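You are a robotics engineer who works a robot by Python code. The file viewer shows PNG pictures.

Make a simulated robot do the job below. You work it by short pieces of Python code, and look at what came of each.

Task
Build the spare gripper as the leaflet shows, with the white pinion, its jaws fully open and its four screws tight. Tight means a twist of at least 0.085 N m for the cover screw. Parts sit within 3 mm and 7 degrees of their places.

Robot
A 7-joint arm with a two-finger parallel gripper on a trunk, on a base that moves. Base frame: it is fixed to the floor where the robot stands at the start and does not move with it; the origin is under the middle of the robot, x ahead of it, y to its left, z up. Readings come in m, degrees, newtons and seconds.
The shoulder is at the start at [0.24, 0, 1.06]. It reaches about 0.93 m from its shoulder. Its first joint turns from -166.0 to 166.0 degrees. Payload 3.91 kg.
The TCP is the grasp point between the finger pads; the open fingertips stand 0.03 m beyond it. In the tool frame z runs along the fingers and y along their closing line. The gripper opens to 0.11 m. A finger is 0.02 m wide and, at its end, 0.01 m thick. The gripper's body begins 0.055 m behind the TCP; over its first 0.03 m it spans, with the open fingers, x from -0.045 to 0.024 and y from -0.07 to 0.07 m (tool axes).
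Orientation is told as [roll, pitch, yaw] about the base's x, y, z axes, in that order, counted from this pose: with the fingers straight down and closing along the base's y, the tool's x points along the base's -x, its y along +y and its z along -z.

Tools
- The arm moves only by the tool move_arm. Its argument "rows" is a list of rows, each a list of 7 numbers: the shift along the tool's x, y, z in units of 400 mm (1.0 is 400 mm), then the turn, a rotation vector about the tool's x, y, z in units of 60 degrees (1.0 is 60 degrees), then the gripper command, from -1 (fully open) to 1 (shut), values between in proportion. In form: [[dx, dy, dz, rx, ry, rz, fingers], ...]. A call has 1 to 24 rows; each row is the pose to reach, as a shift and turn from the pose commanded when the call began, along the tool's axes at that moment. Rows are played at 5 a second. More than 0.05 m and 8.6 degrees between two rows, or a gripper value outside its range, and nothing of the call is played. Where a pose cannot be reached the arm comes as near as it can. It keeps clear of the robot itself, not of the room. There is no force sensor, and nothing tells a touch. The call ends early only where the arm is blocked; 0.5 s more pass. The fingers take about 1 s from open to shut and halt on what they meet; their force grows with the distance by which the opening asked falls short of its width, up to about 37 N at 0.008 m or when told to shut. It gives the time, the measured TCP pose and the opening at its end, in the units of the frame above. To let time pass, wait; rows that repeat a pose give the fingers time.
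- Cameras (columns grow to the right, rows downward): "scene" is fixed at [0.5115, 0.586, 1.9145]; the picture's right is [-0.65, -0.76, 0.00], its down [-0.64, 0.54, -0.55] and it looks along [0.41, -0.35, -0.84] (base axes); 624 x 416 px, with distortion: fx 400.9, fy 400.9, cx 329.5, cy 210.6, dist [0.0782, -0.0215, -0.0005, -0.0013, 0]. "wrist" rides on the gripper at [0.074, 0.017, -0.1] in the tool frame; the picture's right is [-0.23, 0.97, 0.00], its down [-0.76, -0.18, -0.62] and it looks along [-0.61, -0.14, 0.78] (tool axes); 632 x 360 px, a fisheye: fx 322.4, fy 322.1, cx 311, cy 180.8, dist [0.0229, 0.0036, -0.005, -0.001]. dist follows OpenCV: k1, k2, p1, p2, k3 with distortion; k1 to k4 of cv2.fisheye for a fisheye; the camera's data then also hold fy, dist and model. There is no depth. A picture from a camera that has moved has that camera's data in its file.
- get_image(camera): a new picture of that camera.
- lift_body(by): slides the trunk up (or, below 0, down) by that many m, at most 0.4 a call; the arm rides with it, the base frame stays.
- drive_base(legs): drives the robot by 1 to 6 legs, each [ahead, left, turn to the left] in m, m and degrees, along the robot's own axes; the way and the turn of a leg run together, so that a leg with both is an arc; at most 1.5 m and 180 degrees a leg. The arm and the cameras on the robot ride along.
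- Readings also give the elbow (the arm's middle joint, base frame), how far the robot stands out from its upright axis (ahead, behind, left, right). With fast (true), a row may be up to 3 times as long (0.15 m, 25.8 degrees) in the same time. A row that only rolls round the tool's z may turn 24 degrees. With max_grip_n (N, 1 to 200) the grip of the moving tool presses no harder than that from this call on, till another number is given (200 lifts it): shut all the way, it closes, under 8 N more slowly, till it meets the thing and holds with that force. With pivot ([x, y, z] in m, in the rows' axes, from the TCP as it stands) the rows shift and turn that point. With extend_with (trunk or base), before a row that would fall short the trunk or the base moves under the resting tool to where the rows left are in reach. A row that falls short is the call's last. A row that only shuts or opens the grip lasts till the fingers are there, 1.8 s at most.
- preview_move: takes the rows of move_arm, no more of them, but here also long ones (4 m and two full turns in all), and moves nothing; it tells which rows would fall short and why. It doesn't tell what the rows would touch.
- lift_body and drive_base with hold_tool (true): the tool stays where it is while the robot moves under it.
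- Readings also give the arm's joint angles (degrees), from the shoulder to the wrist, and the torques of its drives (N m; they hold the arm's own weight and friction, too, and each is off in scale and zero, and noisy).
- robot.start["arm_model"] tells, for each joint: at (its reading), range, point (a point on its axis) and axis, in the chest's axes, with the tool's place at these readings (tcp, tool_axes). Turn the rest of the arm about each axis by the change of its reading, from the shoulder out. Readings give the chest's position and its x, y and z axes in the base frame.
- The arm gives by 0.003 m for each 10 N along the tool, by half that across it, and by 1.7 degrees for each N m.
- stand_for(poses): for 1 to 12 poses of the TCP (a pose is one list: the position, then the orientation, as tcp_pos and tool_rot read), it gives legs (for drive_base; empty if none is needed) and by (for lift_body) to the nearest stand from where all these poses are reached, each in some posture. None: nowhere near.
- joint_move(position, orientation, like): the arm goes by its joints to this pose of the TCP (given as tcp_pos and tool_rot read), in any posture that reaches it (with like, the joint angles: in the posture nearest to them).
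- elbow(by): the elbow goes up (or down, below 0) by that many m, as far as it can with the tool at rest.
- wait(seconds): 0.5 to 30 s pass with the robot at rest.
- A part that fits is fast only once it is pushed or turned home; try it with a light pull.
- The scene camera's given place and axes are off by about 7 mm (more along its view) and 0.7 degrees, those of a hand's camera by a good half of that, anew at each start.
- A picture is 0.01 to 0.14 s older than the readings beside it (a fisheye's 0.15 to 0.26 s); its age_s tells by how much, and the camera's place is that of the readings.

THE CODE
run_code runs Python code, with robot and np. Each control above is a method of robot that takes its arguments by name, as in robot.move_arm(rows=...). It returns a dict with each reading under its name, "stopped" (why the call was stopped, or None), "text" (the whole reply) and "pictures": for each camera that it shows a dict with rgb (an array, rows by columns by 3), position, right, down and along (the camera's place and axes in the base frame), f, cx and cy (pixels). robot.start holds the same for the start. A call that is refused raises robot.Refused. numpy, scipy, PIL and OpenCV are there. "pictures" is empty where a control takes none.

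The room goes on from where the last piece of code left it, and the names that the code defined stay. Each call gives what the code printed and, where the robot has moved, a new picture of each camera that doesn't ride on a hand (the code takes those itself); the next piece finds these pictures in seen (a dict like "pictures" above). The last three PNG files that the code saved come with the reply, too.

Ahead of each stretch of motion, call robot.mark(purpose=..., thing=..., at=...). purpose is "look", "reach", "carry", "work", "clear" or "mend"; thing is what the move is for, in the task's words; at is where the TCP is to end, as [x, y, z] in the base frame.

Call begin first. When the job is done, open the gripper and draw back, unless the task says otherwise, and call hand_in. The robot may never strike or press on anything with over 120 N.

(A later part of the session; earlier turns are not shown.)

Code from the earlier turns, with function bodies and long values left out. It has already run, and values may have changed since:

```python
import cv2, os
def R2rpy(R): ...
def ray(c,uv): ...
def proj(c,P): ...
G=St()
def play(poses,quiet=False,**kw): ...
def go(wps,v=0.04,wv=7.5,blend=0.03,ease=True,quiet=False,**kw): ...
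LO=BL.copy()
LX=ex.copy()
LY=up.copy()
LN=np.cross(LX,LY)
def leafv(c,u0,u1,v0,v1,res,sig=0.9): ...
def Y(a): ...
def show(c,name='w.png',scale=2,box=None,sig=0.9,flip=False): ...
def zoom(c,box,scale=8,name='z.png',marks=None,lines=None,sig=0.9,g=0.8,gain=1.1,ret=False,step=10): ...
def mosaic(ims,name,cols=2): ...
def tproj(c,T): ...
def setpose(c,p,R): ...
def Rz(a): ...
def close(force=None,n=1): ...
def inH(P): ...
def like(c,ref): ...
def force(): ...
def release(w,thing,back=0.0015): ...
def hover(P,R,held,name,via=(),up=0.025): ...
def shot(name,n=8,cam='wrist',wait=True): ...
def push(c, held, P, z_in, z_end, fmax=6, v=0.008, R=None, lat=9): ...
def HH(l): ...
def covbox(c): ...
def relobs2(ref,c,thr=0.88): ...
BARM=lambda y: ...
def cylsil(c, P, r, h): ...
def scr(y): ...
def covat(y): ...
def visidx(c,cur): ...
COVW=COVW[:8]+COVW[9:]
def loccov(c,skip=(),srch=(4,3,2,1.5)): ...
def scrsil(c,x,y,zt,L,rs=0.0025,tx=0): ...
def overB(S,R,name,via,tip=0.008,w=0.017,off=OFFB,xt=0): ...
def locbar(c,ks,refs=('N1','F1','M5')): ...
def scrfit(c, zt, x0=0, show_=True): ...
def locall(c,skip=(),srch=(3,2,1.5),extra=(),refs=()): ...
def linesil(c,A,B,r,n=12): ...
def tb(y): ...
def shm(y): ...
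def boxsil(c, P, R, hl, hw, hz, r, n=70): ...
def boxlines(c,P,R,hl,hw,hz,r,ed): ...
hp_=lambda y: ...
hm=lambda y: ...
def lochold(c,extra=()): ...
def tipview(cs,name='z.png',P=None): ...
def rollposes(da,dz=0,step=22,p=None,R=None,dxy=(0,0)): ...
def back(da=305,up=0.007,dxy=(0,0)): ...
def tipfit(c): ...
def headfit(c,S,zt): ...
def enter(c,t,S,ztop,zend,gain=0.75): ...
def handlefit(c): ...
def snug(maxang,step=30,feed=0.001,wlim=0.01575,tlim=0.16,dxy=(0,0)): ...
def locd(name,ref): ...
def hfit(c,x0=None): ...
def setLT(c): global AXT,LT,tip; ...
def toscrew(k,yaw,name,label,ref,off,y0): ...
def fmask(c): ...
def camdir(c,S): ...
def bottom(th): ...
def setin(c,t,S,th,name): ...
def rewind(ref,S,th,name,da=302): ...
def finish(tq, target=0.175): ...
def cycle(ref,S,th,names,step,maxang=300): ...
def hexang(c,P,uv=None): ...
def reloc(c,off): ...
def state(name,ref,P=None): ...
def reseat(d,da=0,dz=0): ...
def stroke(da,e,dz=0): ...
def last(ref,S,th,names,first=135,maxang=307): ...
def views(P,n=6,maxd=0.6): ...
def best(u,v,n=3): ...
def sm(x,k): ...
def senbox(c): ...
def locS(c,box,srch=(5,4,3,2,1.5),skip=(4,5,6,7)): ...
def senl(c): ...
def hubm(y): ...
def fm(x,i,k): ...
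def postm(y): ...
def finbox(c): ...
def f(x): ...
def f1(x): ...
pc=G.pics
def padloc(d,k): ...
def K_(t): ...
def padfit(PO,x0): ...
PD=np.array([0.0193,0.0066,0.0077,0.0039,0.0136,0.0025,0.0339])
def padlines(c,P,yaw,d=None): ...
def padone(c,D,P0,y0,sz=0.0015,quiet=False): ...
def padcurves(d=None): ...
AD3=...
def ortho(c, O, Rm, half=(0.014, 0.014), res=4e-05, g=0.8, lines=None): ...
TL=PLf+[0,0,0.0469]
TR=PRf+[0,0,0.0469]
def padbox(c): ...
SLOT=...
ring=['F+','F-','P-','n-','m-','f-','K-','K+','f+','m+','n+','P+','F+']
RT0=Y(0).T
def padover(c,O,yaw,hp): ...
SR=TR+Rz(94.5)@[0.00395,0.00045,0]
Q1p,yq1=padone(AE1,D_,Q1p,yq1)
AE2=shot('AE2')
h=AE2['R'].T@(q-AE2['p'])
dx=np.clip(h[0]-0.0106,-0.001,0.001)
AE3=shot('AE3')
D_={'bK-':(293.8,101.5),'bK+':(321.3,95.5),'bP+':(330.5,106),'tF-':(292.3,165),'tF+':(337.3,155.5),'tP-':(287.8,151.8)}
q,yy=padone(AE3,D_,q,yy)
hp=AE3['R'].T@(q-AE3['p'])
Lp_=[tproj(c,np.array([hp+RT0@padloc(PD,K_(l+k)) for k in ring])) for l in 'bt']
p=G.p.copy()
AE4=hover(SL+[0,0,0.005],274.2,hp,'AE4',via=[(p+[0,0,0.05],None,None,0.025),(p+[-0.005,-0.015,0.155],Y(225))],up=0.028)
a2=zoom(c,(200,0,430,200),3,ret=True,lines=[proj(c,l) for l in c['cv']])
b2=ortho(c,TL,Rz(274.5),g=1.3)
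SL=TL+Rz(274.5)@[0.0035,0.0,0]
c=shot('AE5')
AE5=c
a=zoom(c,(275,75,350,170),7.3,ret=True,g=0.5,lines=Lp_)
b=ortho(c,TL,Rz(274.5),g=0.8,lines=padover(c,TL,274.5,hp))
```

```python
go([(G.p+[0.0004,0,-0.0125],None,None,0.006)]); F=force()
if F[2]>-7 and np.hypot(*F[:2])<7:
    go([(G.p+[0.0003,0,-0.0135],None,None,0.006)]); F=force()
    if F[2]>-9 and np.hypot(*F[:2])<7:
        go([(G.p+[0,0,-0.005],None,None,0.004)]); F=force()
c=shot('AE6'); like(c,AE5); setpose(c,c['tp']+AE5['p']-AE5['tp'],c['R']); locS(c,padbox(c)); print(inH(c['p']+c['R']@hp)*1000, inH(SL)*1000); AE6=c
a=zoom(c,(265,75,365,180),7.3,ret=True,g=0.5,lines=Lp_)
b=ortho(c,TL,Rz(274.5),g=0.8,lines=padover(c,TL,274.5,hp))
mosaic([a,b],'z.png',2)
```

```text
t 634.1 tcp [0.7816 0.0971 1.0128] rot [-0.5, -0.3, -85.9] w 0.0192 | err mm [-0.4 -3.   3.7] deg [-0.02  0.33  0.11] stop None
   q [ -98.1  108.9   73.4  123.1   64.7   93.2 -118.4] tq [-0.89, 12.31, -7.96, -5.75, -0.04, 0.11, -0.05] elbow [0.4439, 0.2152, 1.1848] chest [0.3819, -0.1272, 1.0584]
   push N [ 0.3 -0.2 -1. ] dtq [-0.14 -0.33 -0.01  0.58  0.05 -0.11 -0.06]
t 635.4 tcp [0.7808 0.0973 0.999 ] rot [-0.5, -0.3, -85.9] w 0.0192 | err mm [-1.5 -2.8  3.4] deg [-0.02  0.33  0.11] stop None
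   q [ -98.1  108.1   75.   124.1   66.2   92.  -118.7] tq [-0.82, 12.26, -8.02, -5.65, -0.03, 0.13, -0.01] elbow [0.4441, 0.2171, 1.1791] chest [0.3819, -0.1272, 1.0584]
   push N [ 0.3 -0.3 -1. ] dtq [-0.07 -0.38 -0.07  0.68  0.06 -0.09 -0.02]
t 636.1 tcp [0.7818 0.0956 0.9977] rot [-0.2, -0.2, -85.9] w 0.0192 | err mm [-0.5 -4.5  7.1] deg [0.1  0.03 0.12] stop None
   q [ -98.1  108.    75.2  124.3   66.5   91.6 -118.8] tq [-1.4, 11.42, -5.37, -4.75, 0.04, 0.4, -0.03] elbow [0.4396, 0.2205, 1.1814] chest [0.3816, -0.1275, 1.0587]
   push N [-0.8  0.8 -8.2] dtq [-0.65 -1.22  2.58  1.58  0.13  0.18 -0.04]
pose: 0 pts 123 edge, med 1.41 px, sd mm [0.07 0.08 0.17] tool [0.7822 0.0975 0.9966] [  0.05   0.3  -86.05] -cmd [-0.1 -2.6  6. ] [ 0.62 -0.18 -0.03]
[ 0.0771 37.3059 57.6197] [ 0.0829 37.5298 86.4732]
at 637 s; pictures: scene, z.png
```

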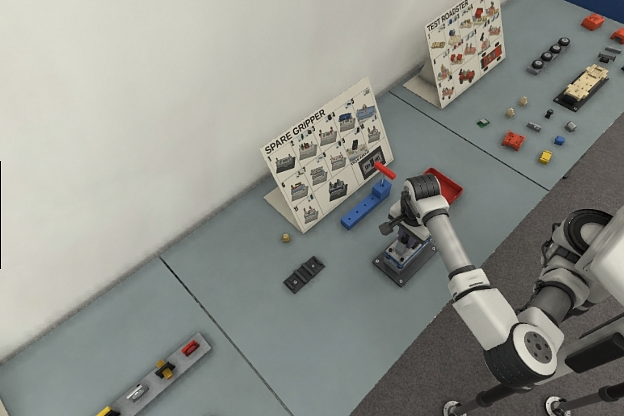

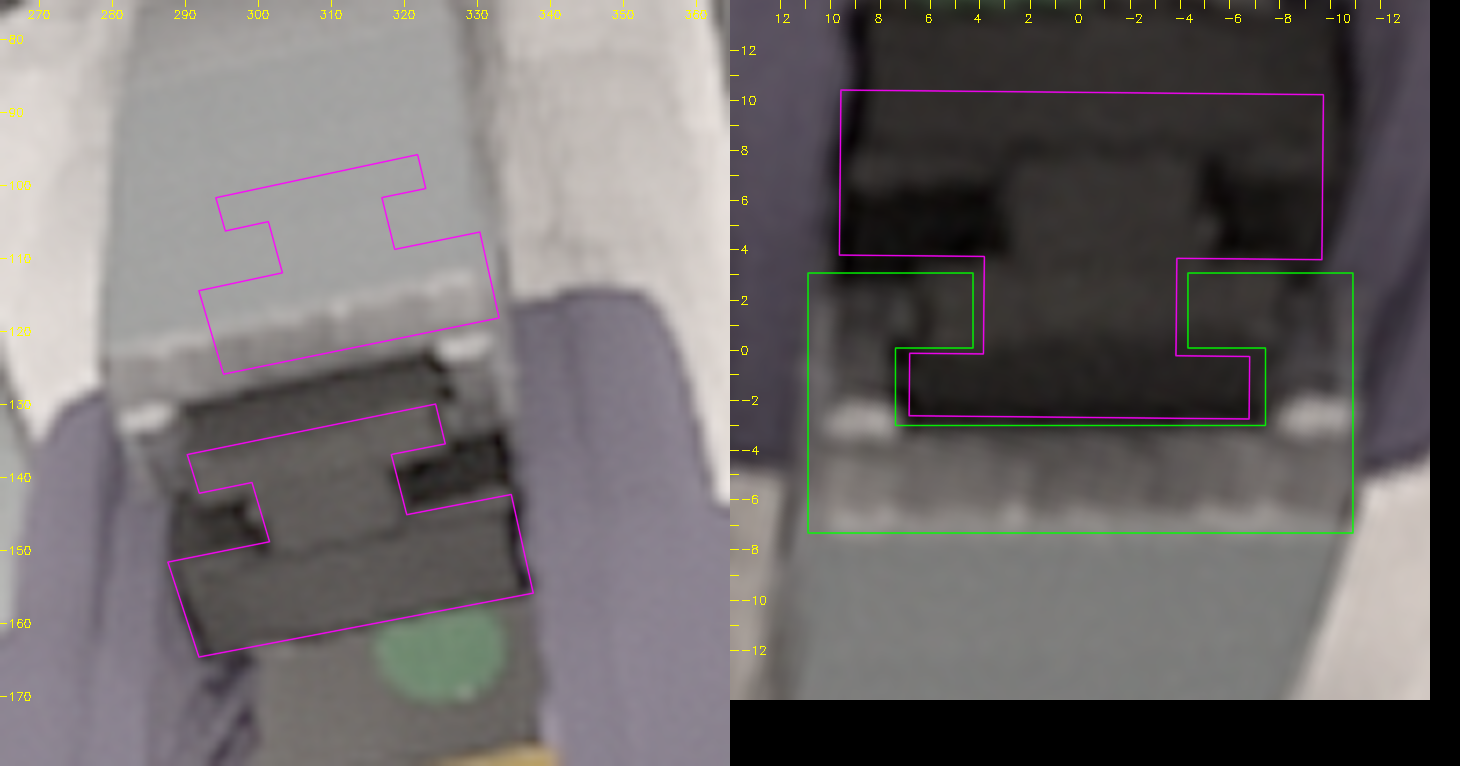

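```python
go([(G.p+[0,0,-0.004],None,None,0.004)]); F=force()
c=shot('AE7'); setpose(c,AE6['p'].copy(),AE6['R'].copy()); locS(c,padbox(c)); print(inH(c['p']+c['R']@hp)*1000, inH(SL)*1000); AE7=c
a=zoom(AE6,(265,75,365,180),7.3,ret=True,g=0.5,lines=Lp_); b=zoom(c,(265,75,365,180),7.3,ret=True,g=0.5,lines=Lp_)
mosaic([a,b],'z.png',2); show(c,'w.png')
```

```text
t 637.3 tcp [0.7819 0.0953 0.9974] rot [-0.2, 0.0, -85.8] w 0.0192 | err mm [-0.4 -4.8 10.8] deg [0.3  0.05 0.22] stop None
   q [ -97.9  108.2   75.4  124.4   66.8   91.6 -119.1] tq [-0.62, 10.46, -2.86, -3.34, -0.09, 0.0, -0.04] elbow [0.4451, 0.219, 1.1816] chest [0.3813, -0.1266, 1.0594]
   push N [  0.5  -0.7 -16.5] dtq [ 0.13 -2.18  5.09  2.99  0.   -0.22 -0.05]
pose: 0 pts 132 edge, med 0.24 px, sd mm [0.07 0.08 0.17] tool [0.7823 0.0974 0.9966] [  0.07   0.55 -85.96] -cmd [ 0.  -2.7 10. ] [ 0.87 -0.18  0.05]
[ 0.1647 37.3011 57.6688] [ 0.0829 37.5298 86.4732]
at 638 s; pictures: scene, z.png, w.png
```

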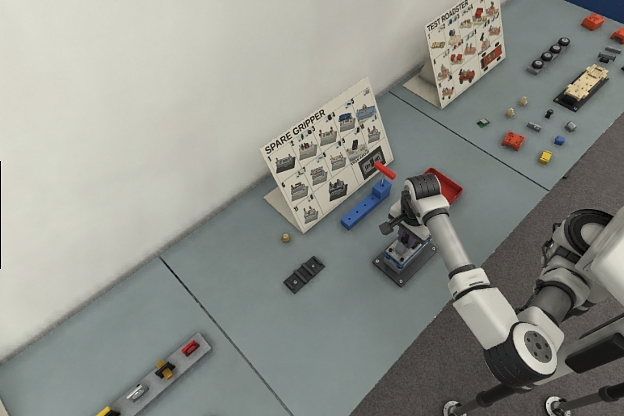

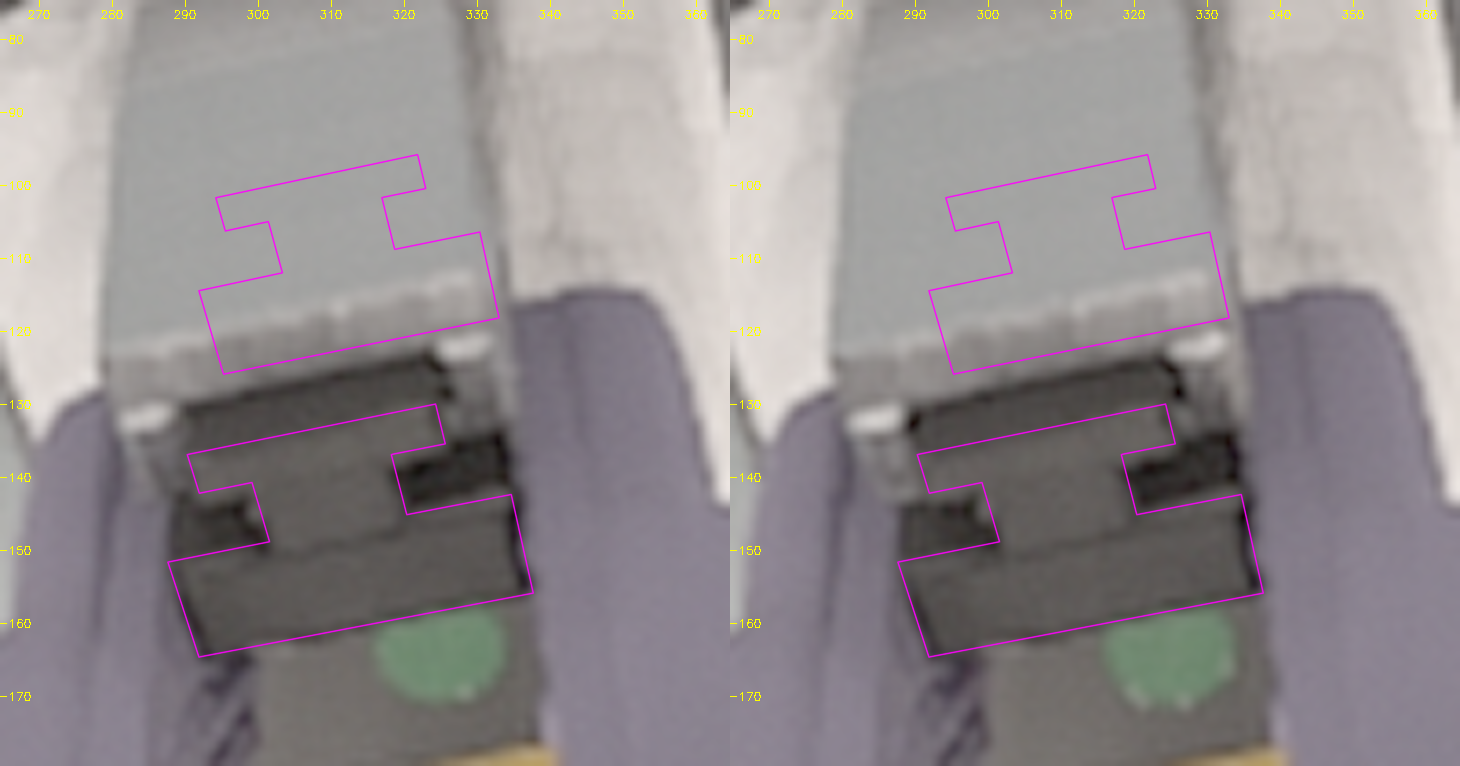

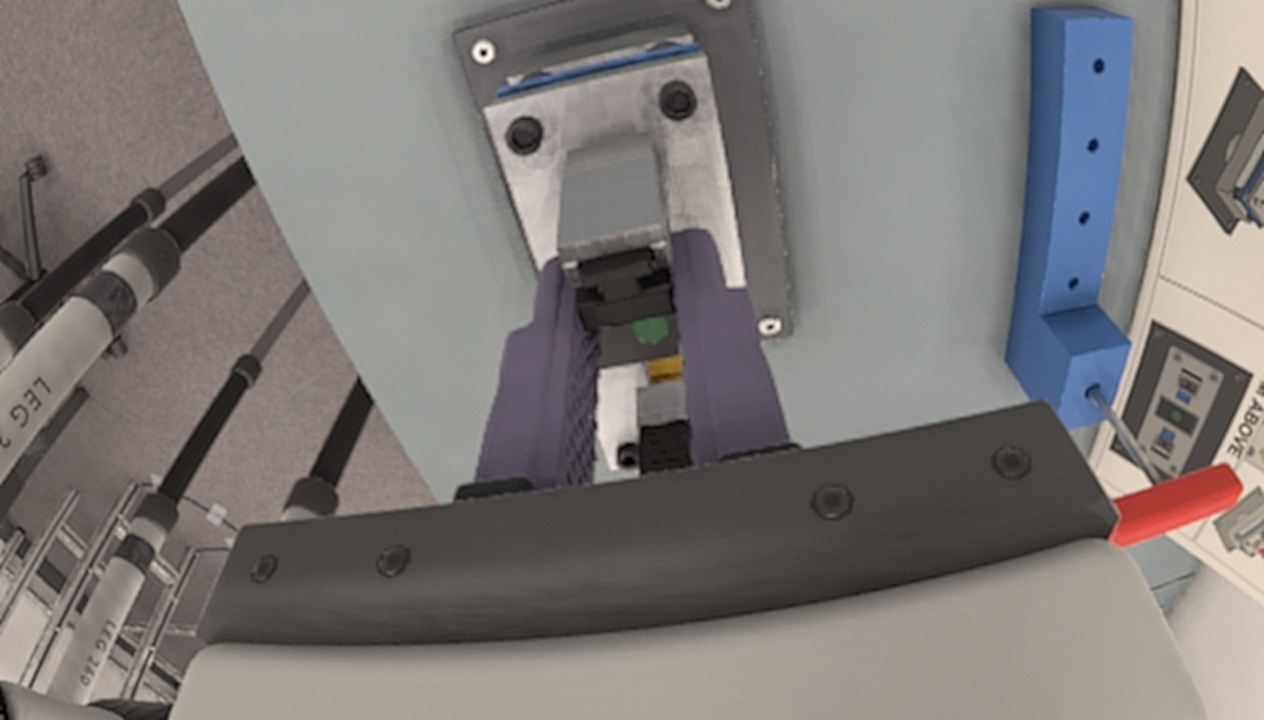

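```python
for i,l in enumerate(COVW):
    q=np.array([inH(p) for p in (l[0],l[-1])])*1000; print(i,np.round(q,1).tolist())
d=ray(AE7,(592,200))[0]; t=((LO-AE7['position'])@LN)/(d@LN); PA=AE7['position']+t*d; print(PA,(PA-LO)@LX,(PA-LO)@LY); print(views(PA,10))
```

```text
0 [[-29.5, -58.6, 37.1], [-29.5, 57.8, 37.1]]
1 [[-24.9, 68.8, 37.1], [24.3, 68.9, 37.1]]
2 [[29.0, 57.8, 37.1], [29.0, -58.6, 37.1]]
3 [[24.3, -69.6, 37.1], [-24.9, -69.6, 37.1]]
4 [[-16.9, -60.4, 37.1], [-16.9, -60.4, 37.1]]
5 [[-16.9, 59.6, 37.1], [-16.9, 59.6, 37.1]]
6 [[23.1, -60.4, 37.1], [23.1, -60.4, 37.1]]
7 [[23.1, 59.6, 37.1], [23.1, 59.6, 37.1]]
8 [[-7.0, -46.7, 37.1], [-7.0, -22.9, 37.1]]
9 [[-5.9, -20.6, 37.1], [5.3, -20.6, 37.1]]
10 [[6.4, -22.9, 37.1], [6.4, -46.7, 37.1]]
11 [[5.3, -49.0, 37.1], [-5.9, -49.0, 37.1]]
12 [[-7.0, 22.1, 37.1], [-7.0, 45.9, 37.1]]
13 [[-5.9, 48.2, 37.1], [5.3, 48.2, 37.1]]
14 [[6.4, 45.9, 37.1], [6.4, 22.1, 37.1]]
15 [[5.3, 19.8, 37.1], [-5.9, 19.8, 37.1]]
[ 1.0714 -0.0535  0.9002] 0.30928166684922753 0.04998266643961837
[(np.float64(0.28574100471816627), 'AA3'), (np.float64(0.28857606406903186), 'L3'), (np.float64(0.32507421462970293), 'AA1'), (np.float64(0.3567175741874853), 'T7'), (np.float64(0.3621731893583501), 'T6'), (np.float64(0.3964345941529871), 'T2'), (np.float64(0.3999345673610371), 'AB3'), (np.float64(0.4008357239431742), 'Y4'), (np.float64(0.4128260712130951), 'AE7'), (np.float64(0.41624724265913443), 'AB2')]
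at 638 s; pictures: none, as the robot has not moved
```

```python
ims=[np.asarray(leafv(pc[k],0.255,0.385,0.005,0.095,0.00017)).astype(np.uint8) for k in ('AA3','L3')]
mosaic(ims,'leaf.png',1)
release(0.04,'pad',0.007)
p=G.p.copy()
robot.mark(purpose='clear',thing='spare gripper',at=list(p+[0.0,-0.04,0.14]))
go([(p+[0,0,0.04],None,None,0.02),(p+[0.0,-0.02,0.085],None,-1.0),(p+[0.0,-0.04,0.14],None,-1.0)],blend=0.015)
AF1=shot('AF1'); setpose(AF1,AF1['cp']+[0.0005,-0.002,0.001],AF1['cR'])
show(AF1,'w.png'); zoom(AF1,(235,0,395,160),6)
```

```text
t 640.7 tcp [0.78   0.0575 1.1371] rot [-0.1, -0.2, -85.9] w 0.1102 | err mm [-2.3 -2.6  3.5] deg [ 0.11 -0.07  0.12] stop None
   q [ -92.   112.5   56.9  114.7   53.9  107.3 -125.1] tq [-0.79, 12.09, -7.05, -6.81, -0.05, 0.15, 0.04] elbow [0.475, 0.2076, 1.2153] chest [0.3819, -0.1269, 1.0593]
z.png px = (X+.5)/6-.5+235, (Y+.5)/6-.5+0
at 641 s; pictures: scene, leaf.png, w.png, z.png
```

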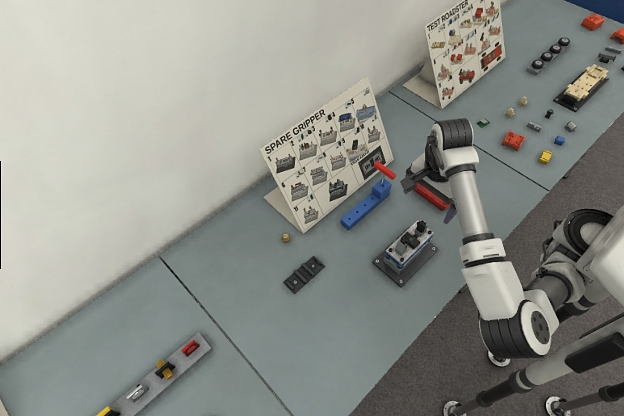

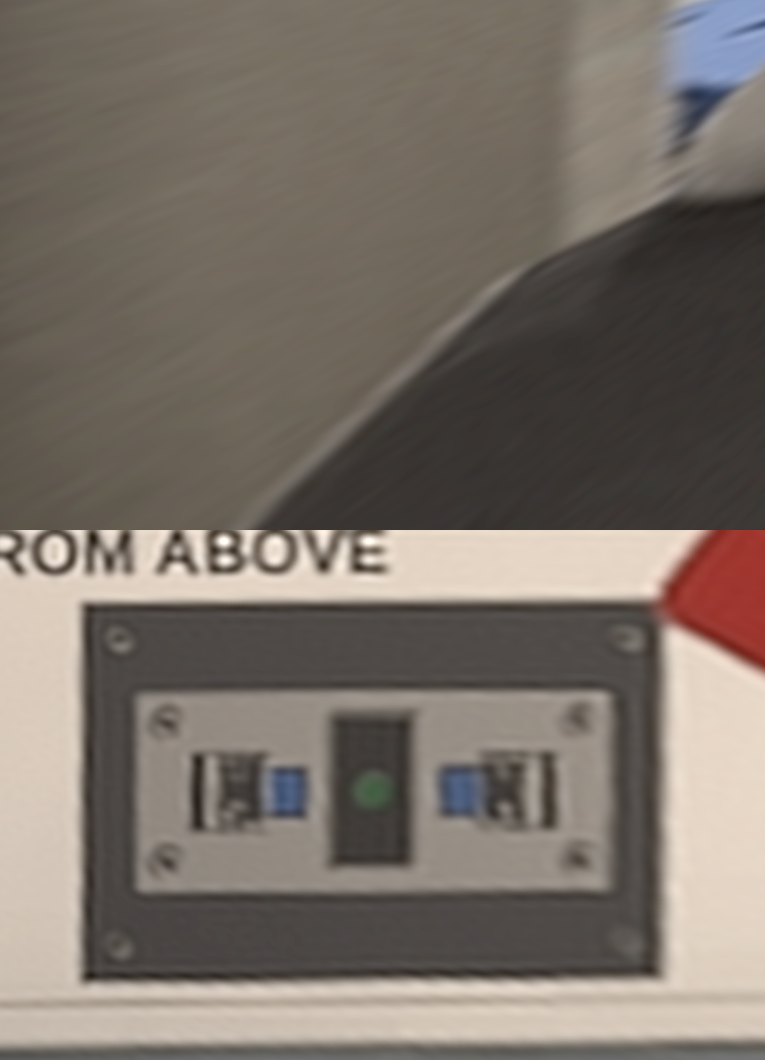

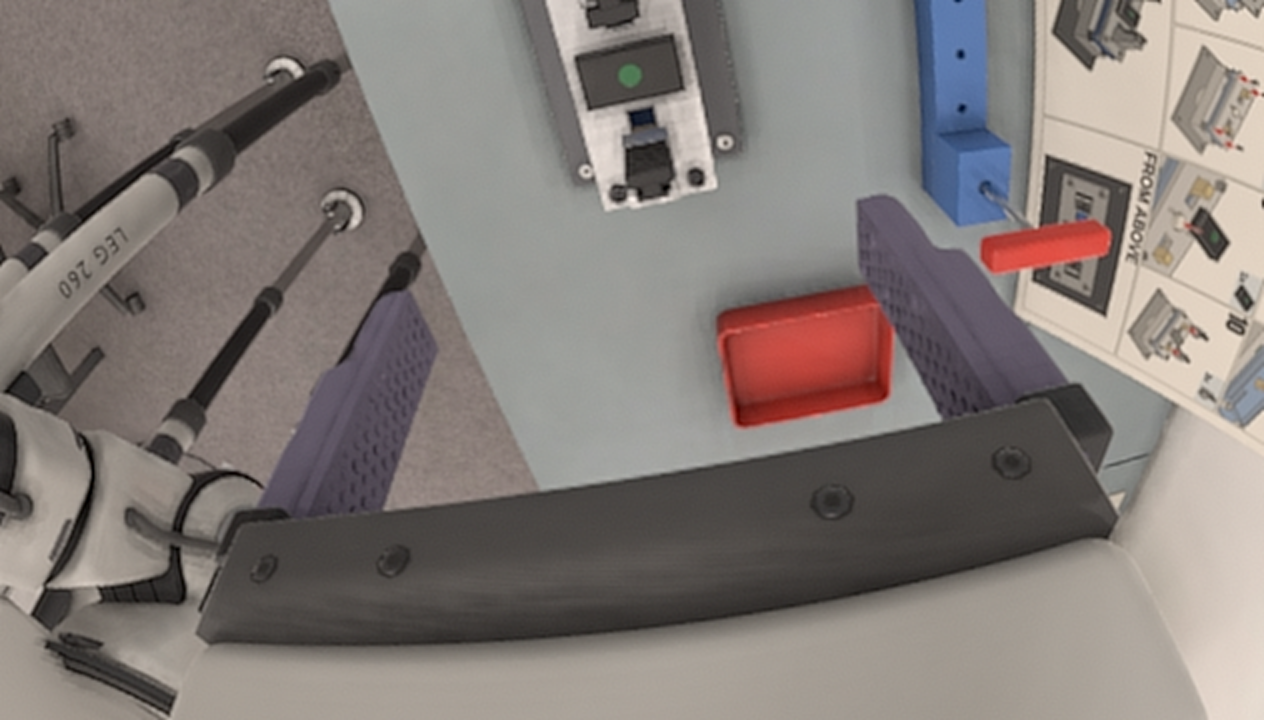

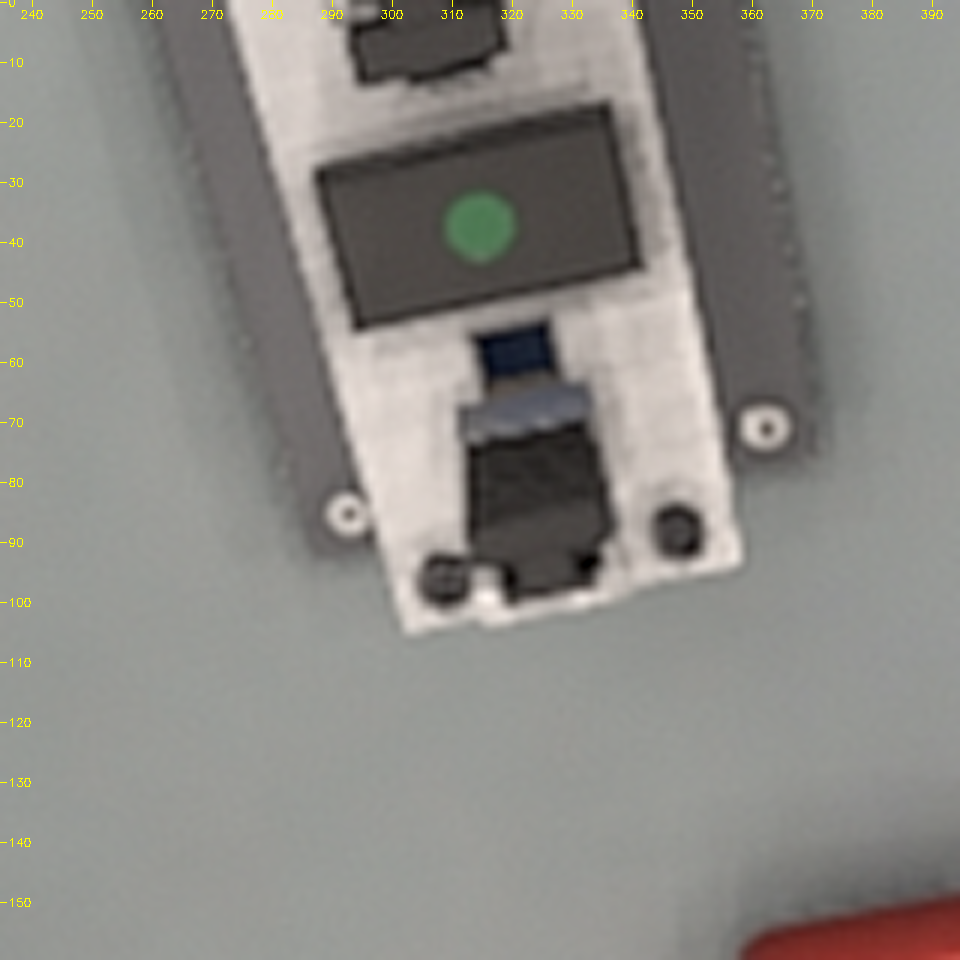

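```python
c=AF1; locall(c,skip=(4,5,6,7),srch=(5,4,3,2,1.5))
L=[]
for P,yw in ((np.r_[SR[:2],0.9574],94.5),(np.r_[SL[:2],0.9574],274.5)): L+=padlines(c,P,yw)[1:]
for P,yw in ((TR,94.5),(TL,274.5)): L.append((proj(c,P+np.c_[SLOT,np.zeros(len(SLOT))]@Rz(yw).T),(0,255,0)))
zoom(c,(265,0,375,115),8,lines=L,g=0.6)
s=shot('SEND',cam='scene'); s0=robot.start['pictures']['scene']['rgb']
up=lambda a:cv2.resize(a[20:330,230:624],None,fx=2,fy=2,interpolation=cv2.INTER_CUBIC)
mosaic([up(s0),up(s['rgb'])],'cmp.png',2)
zoom(s,(360,205,455,295),10,name='sc.png',g=0.7)
```

```text
pose: 0 pts 172 edge, med 1.33 px, sd mm [0.25 0.3  0.33] tool [0.7808 0.0571 1.1346] [  0.01  -0.17 -85.72] -cmd [-1.5 -3.   1. ] [ 0.14 -0.17  0.3 ]
z.png px = (X+.5)/8-.5+265, (Y+.5)/8-.5+0
sc.png px = (X+.5)/10-.5+360, (Y+.5)/10-.5+205
at 641 s; pictures: z.png, cmp.png, sc.png
```

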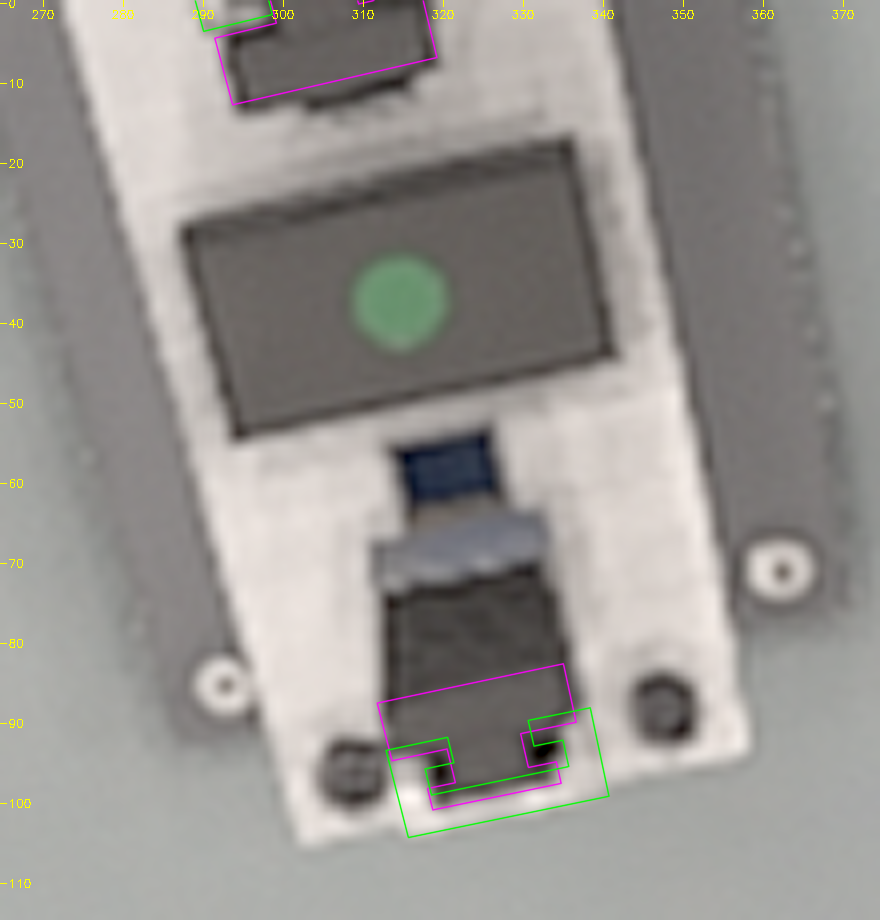

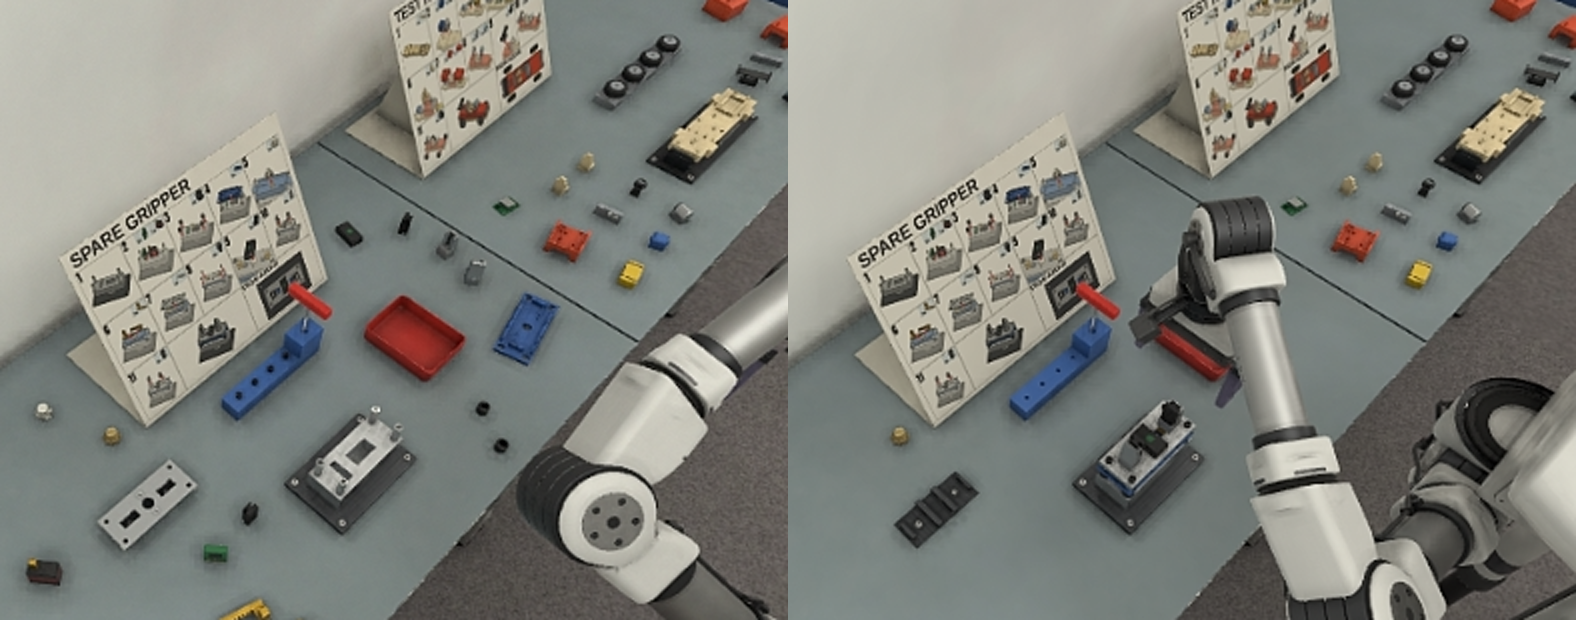

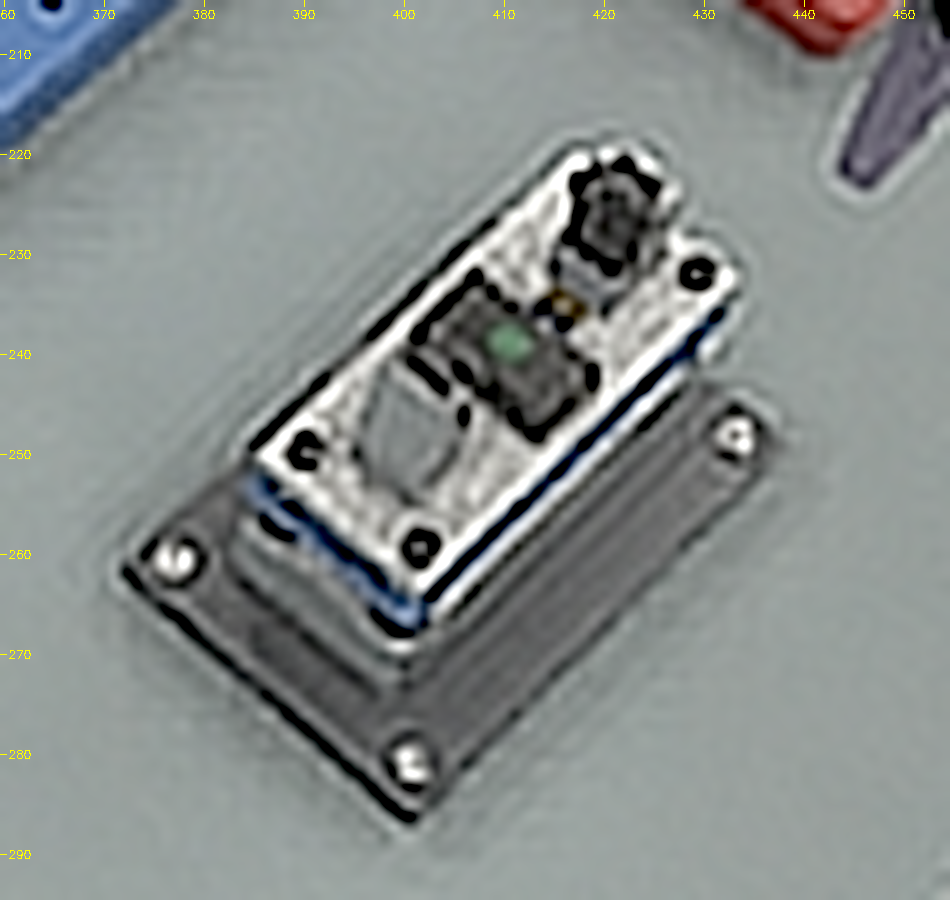

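Request:
hand_in()

```text
Handed in.
```

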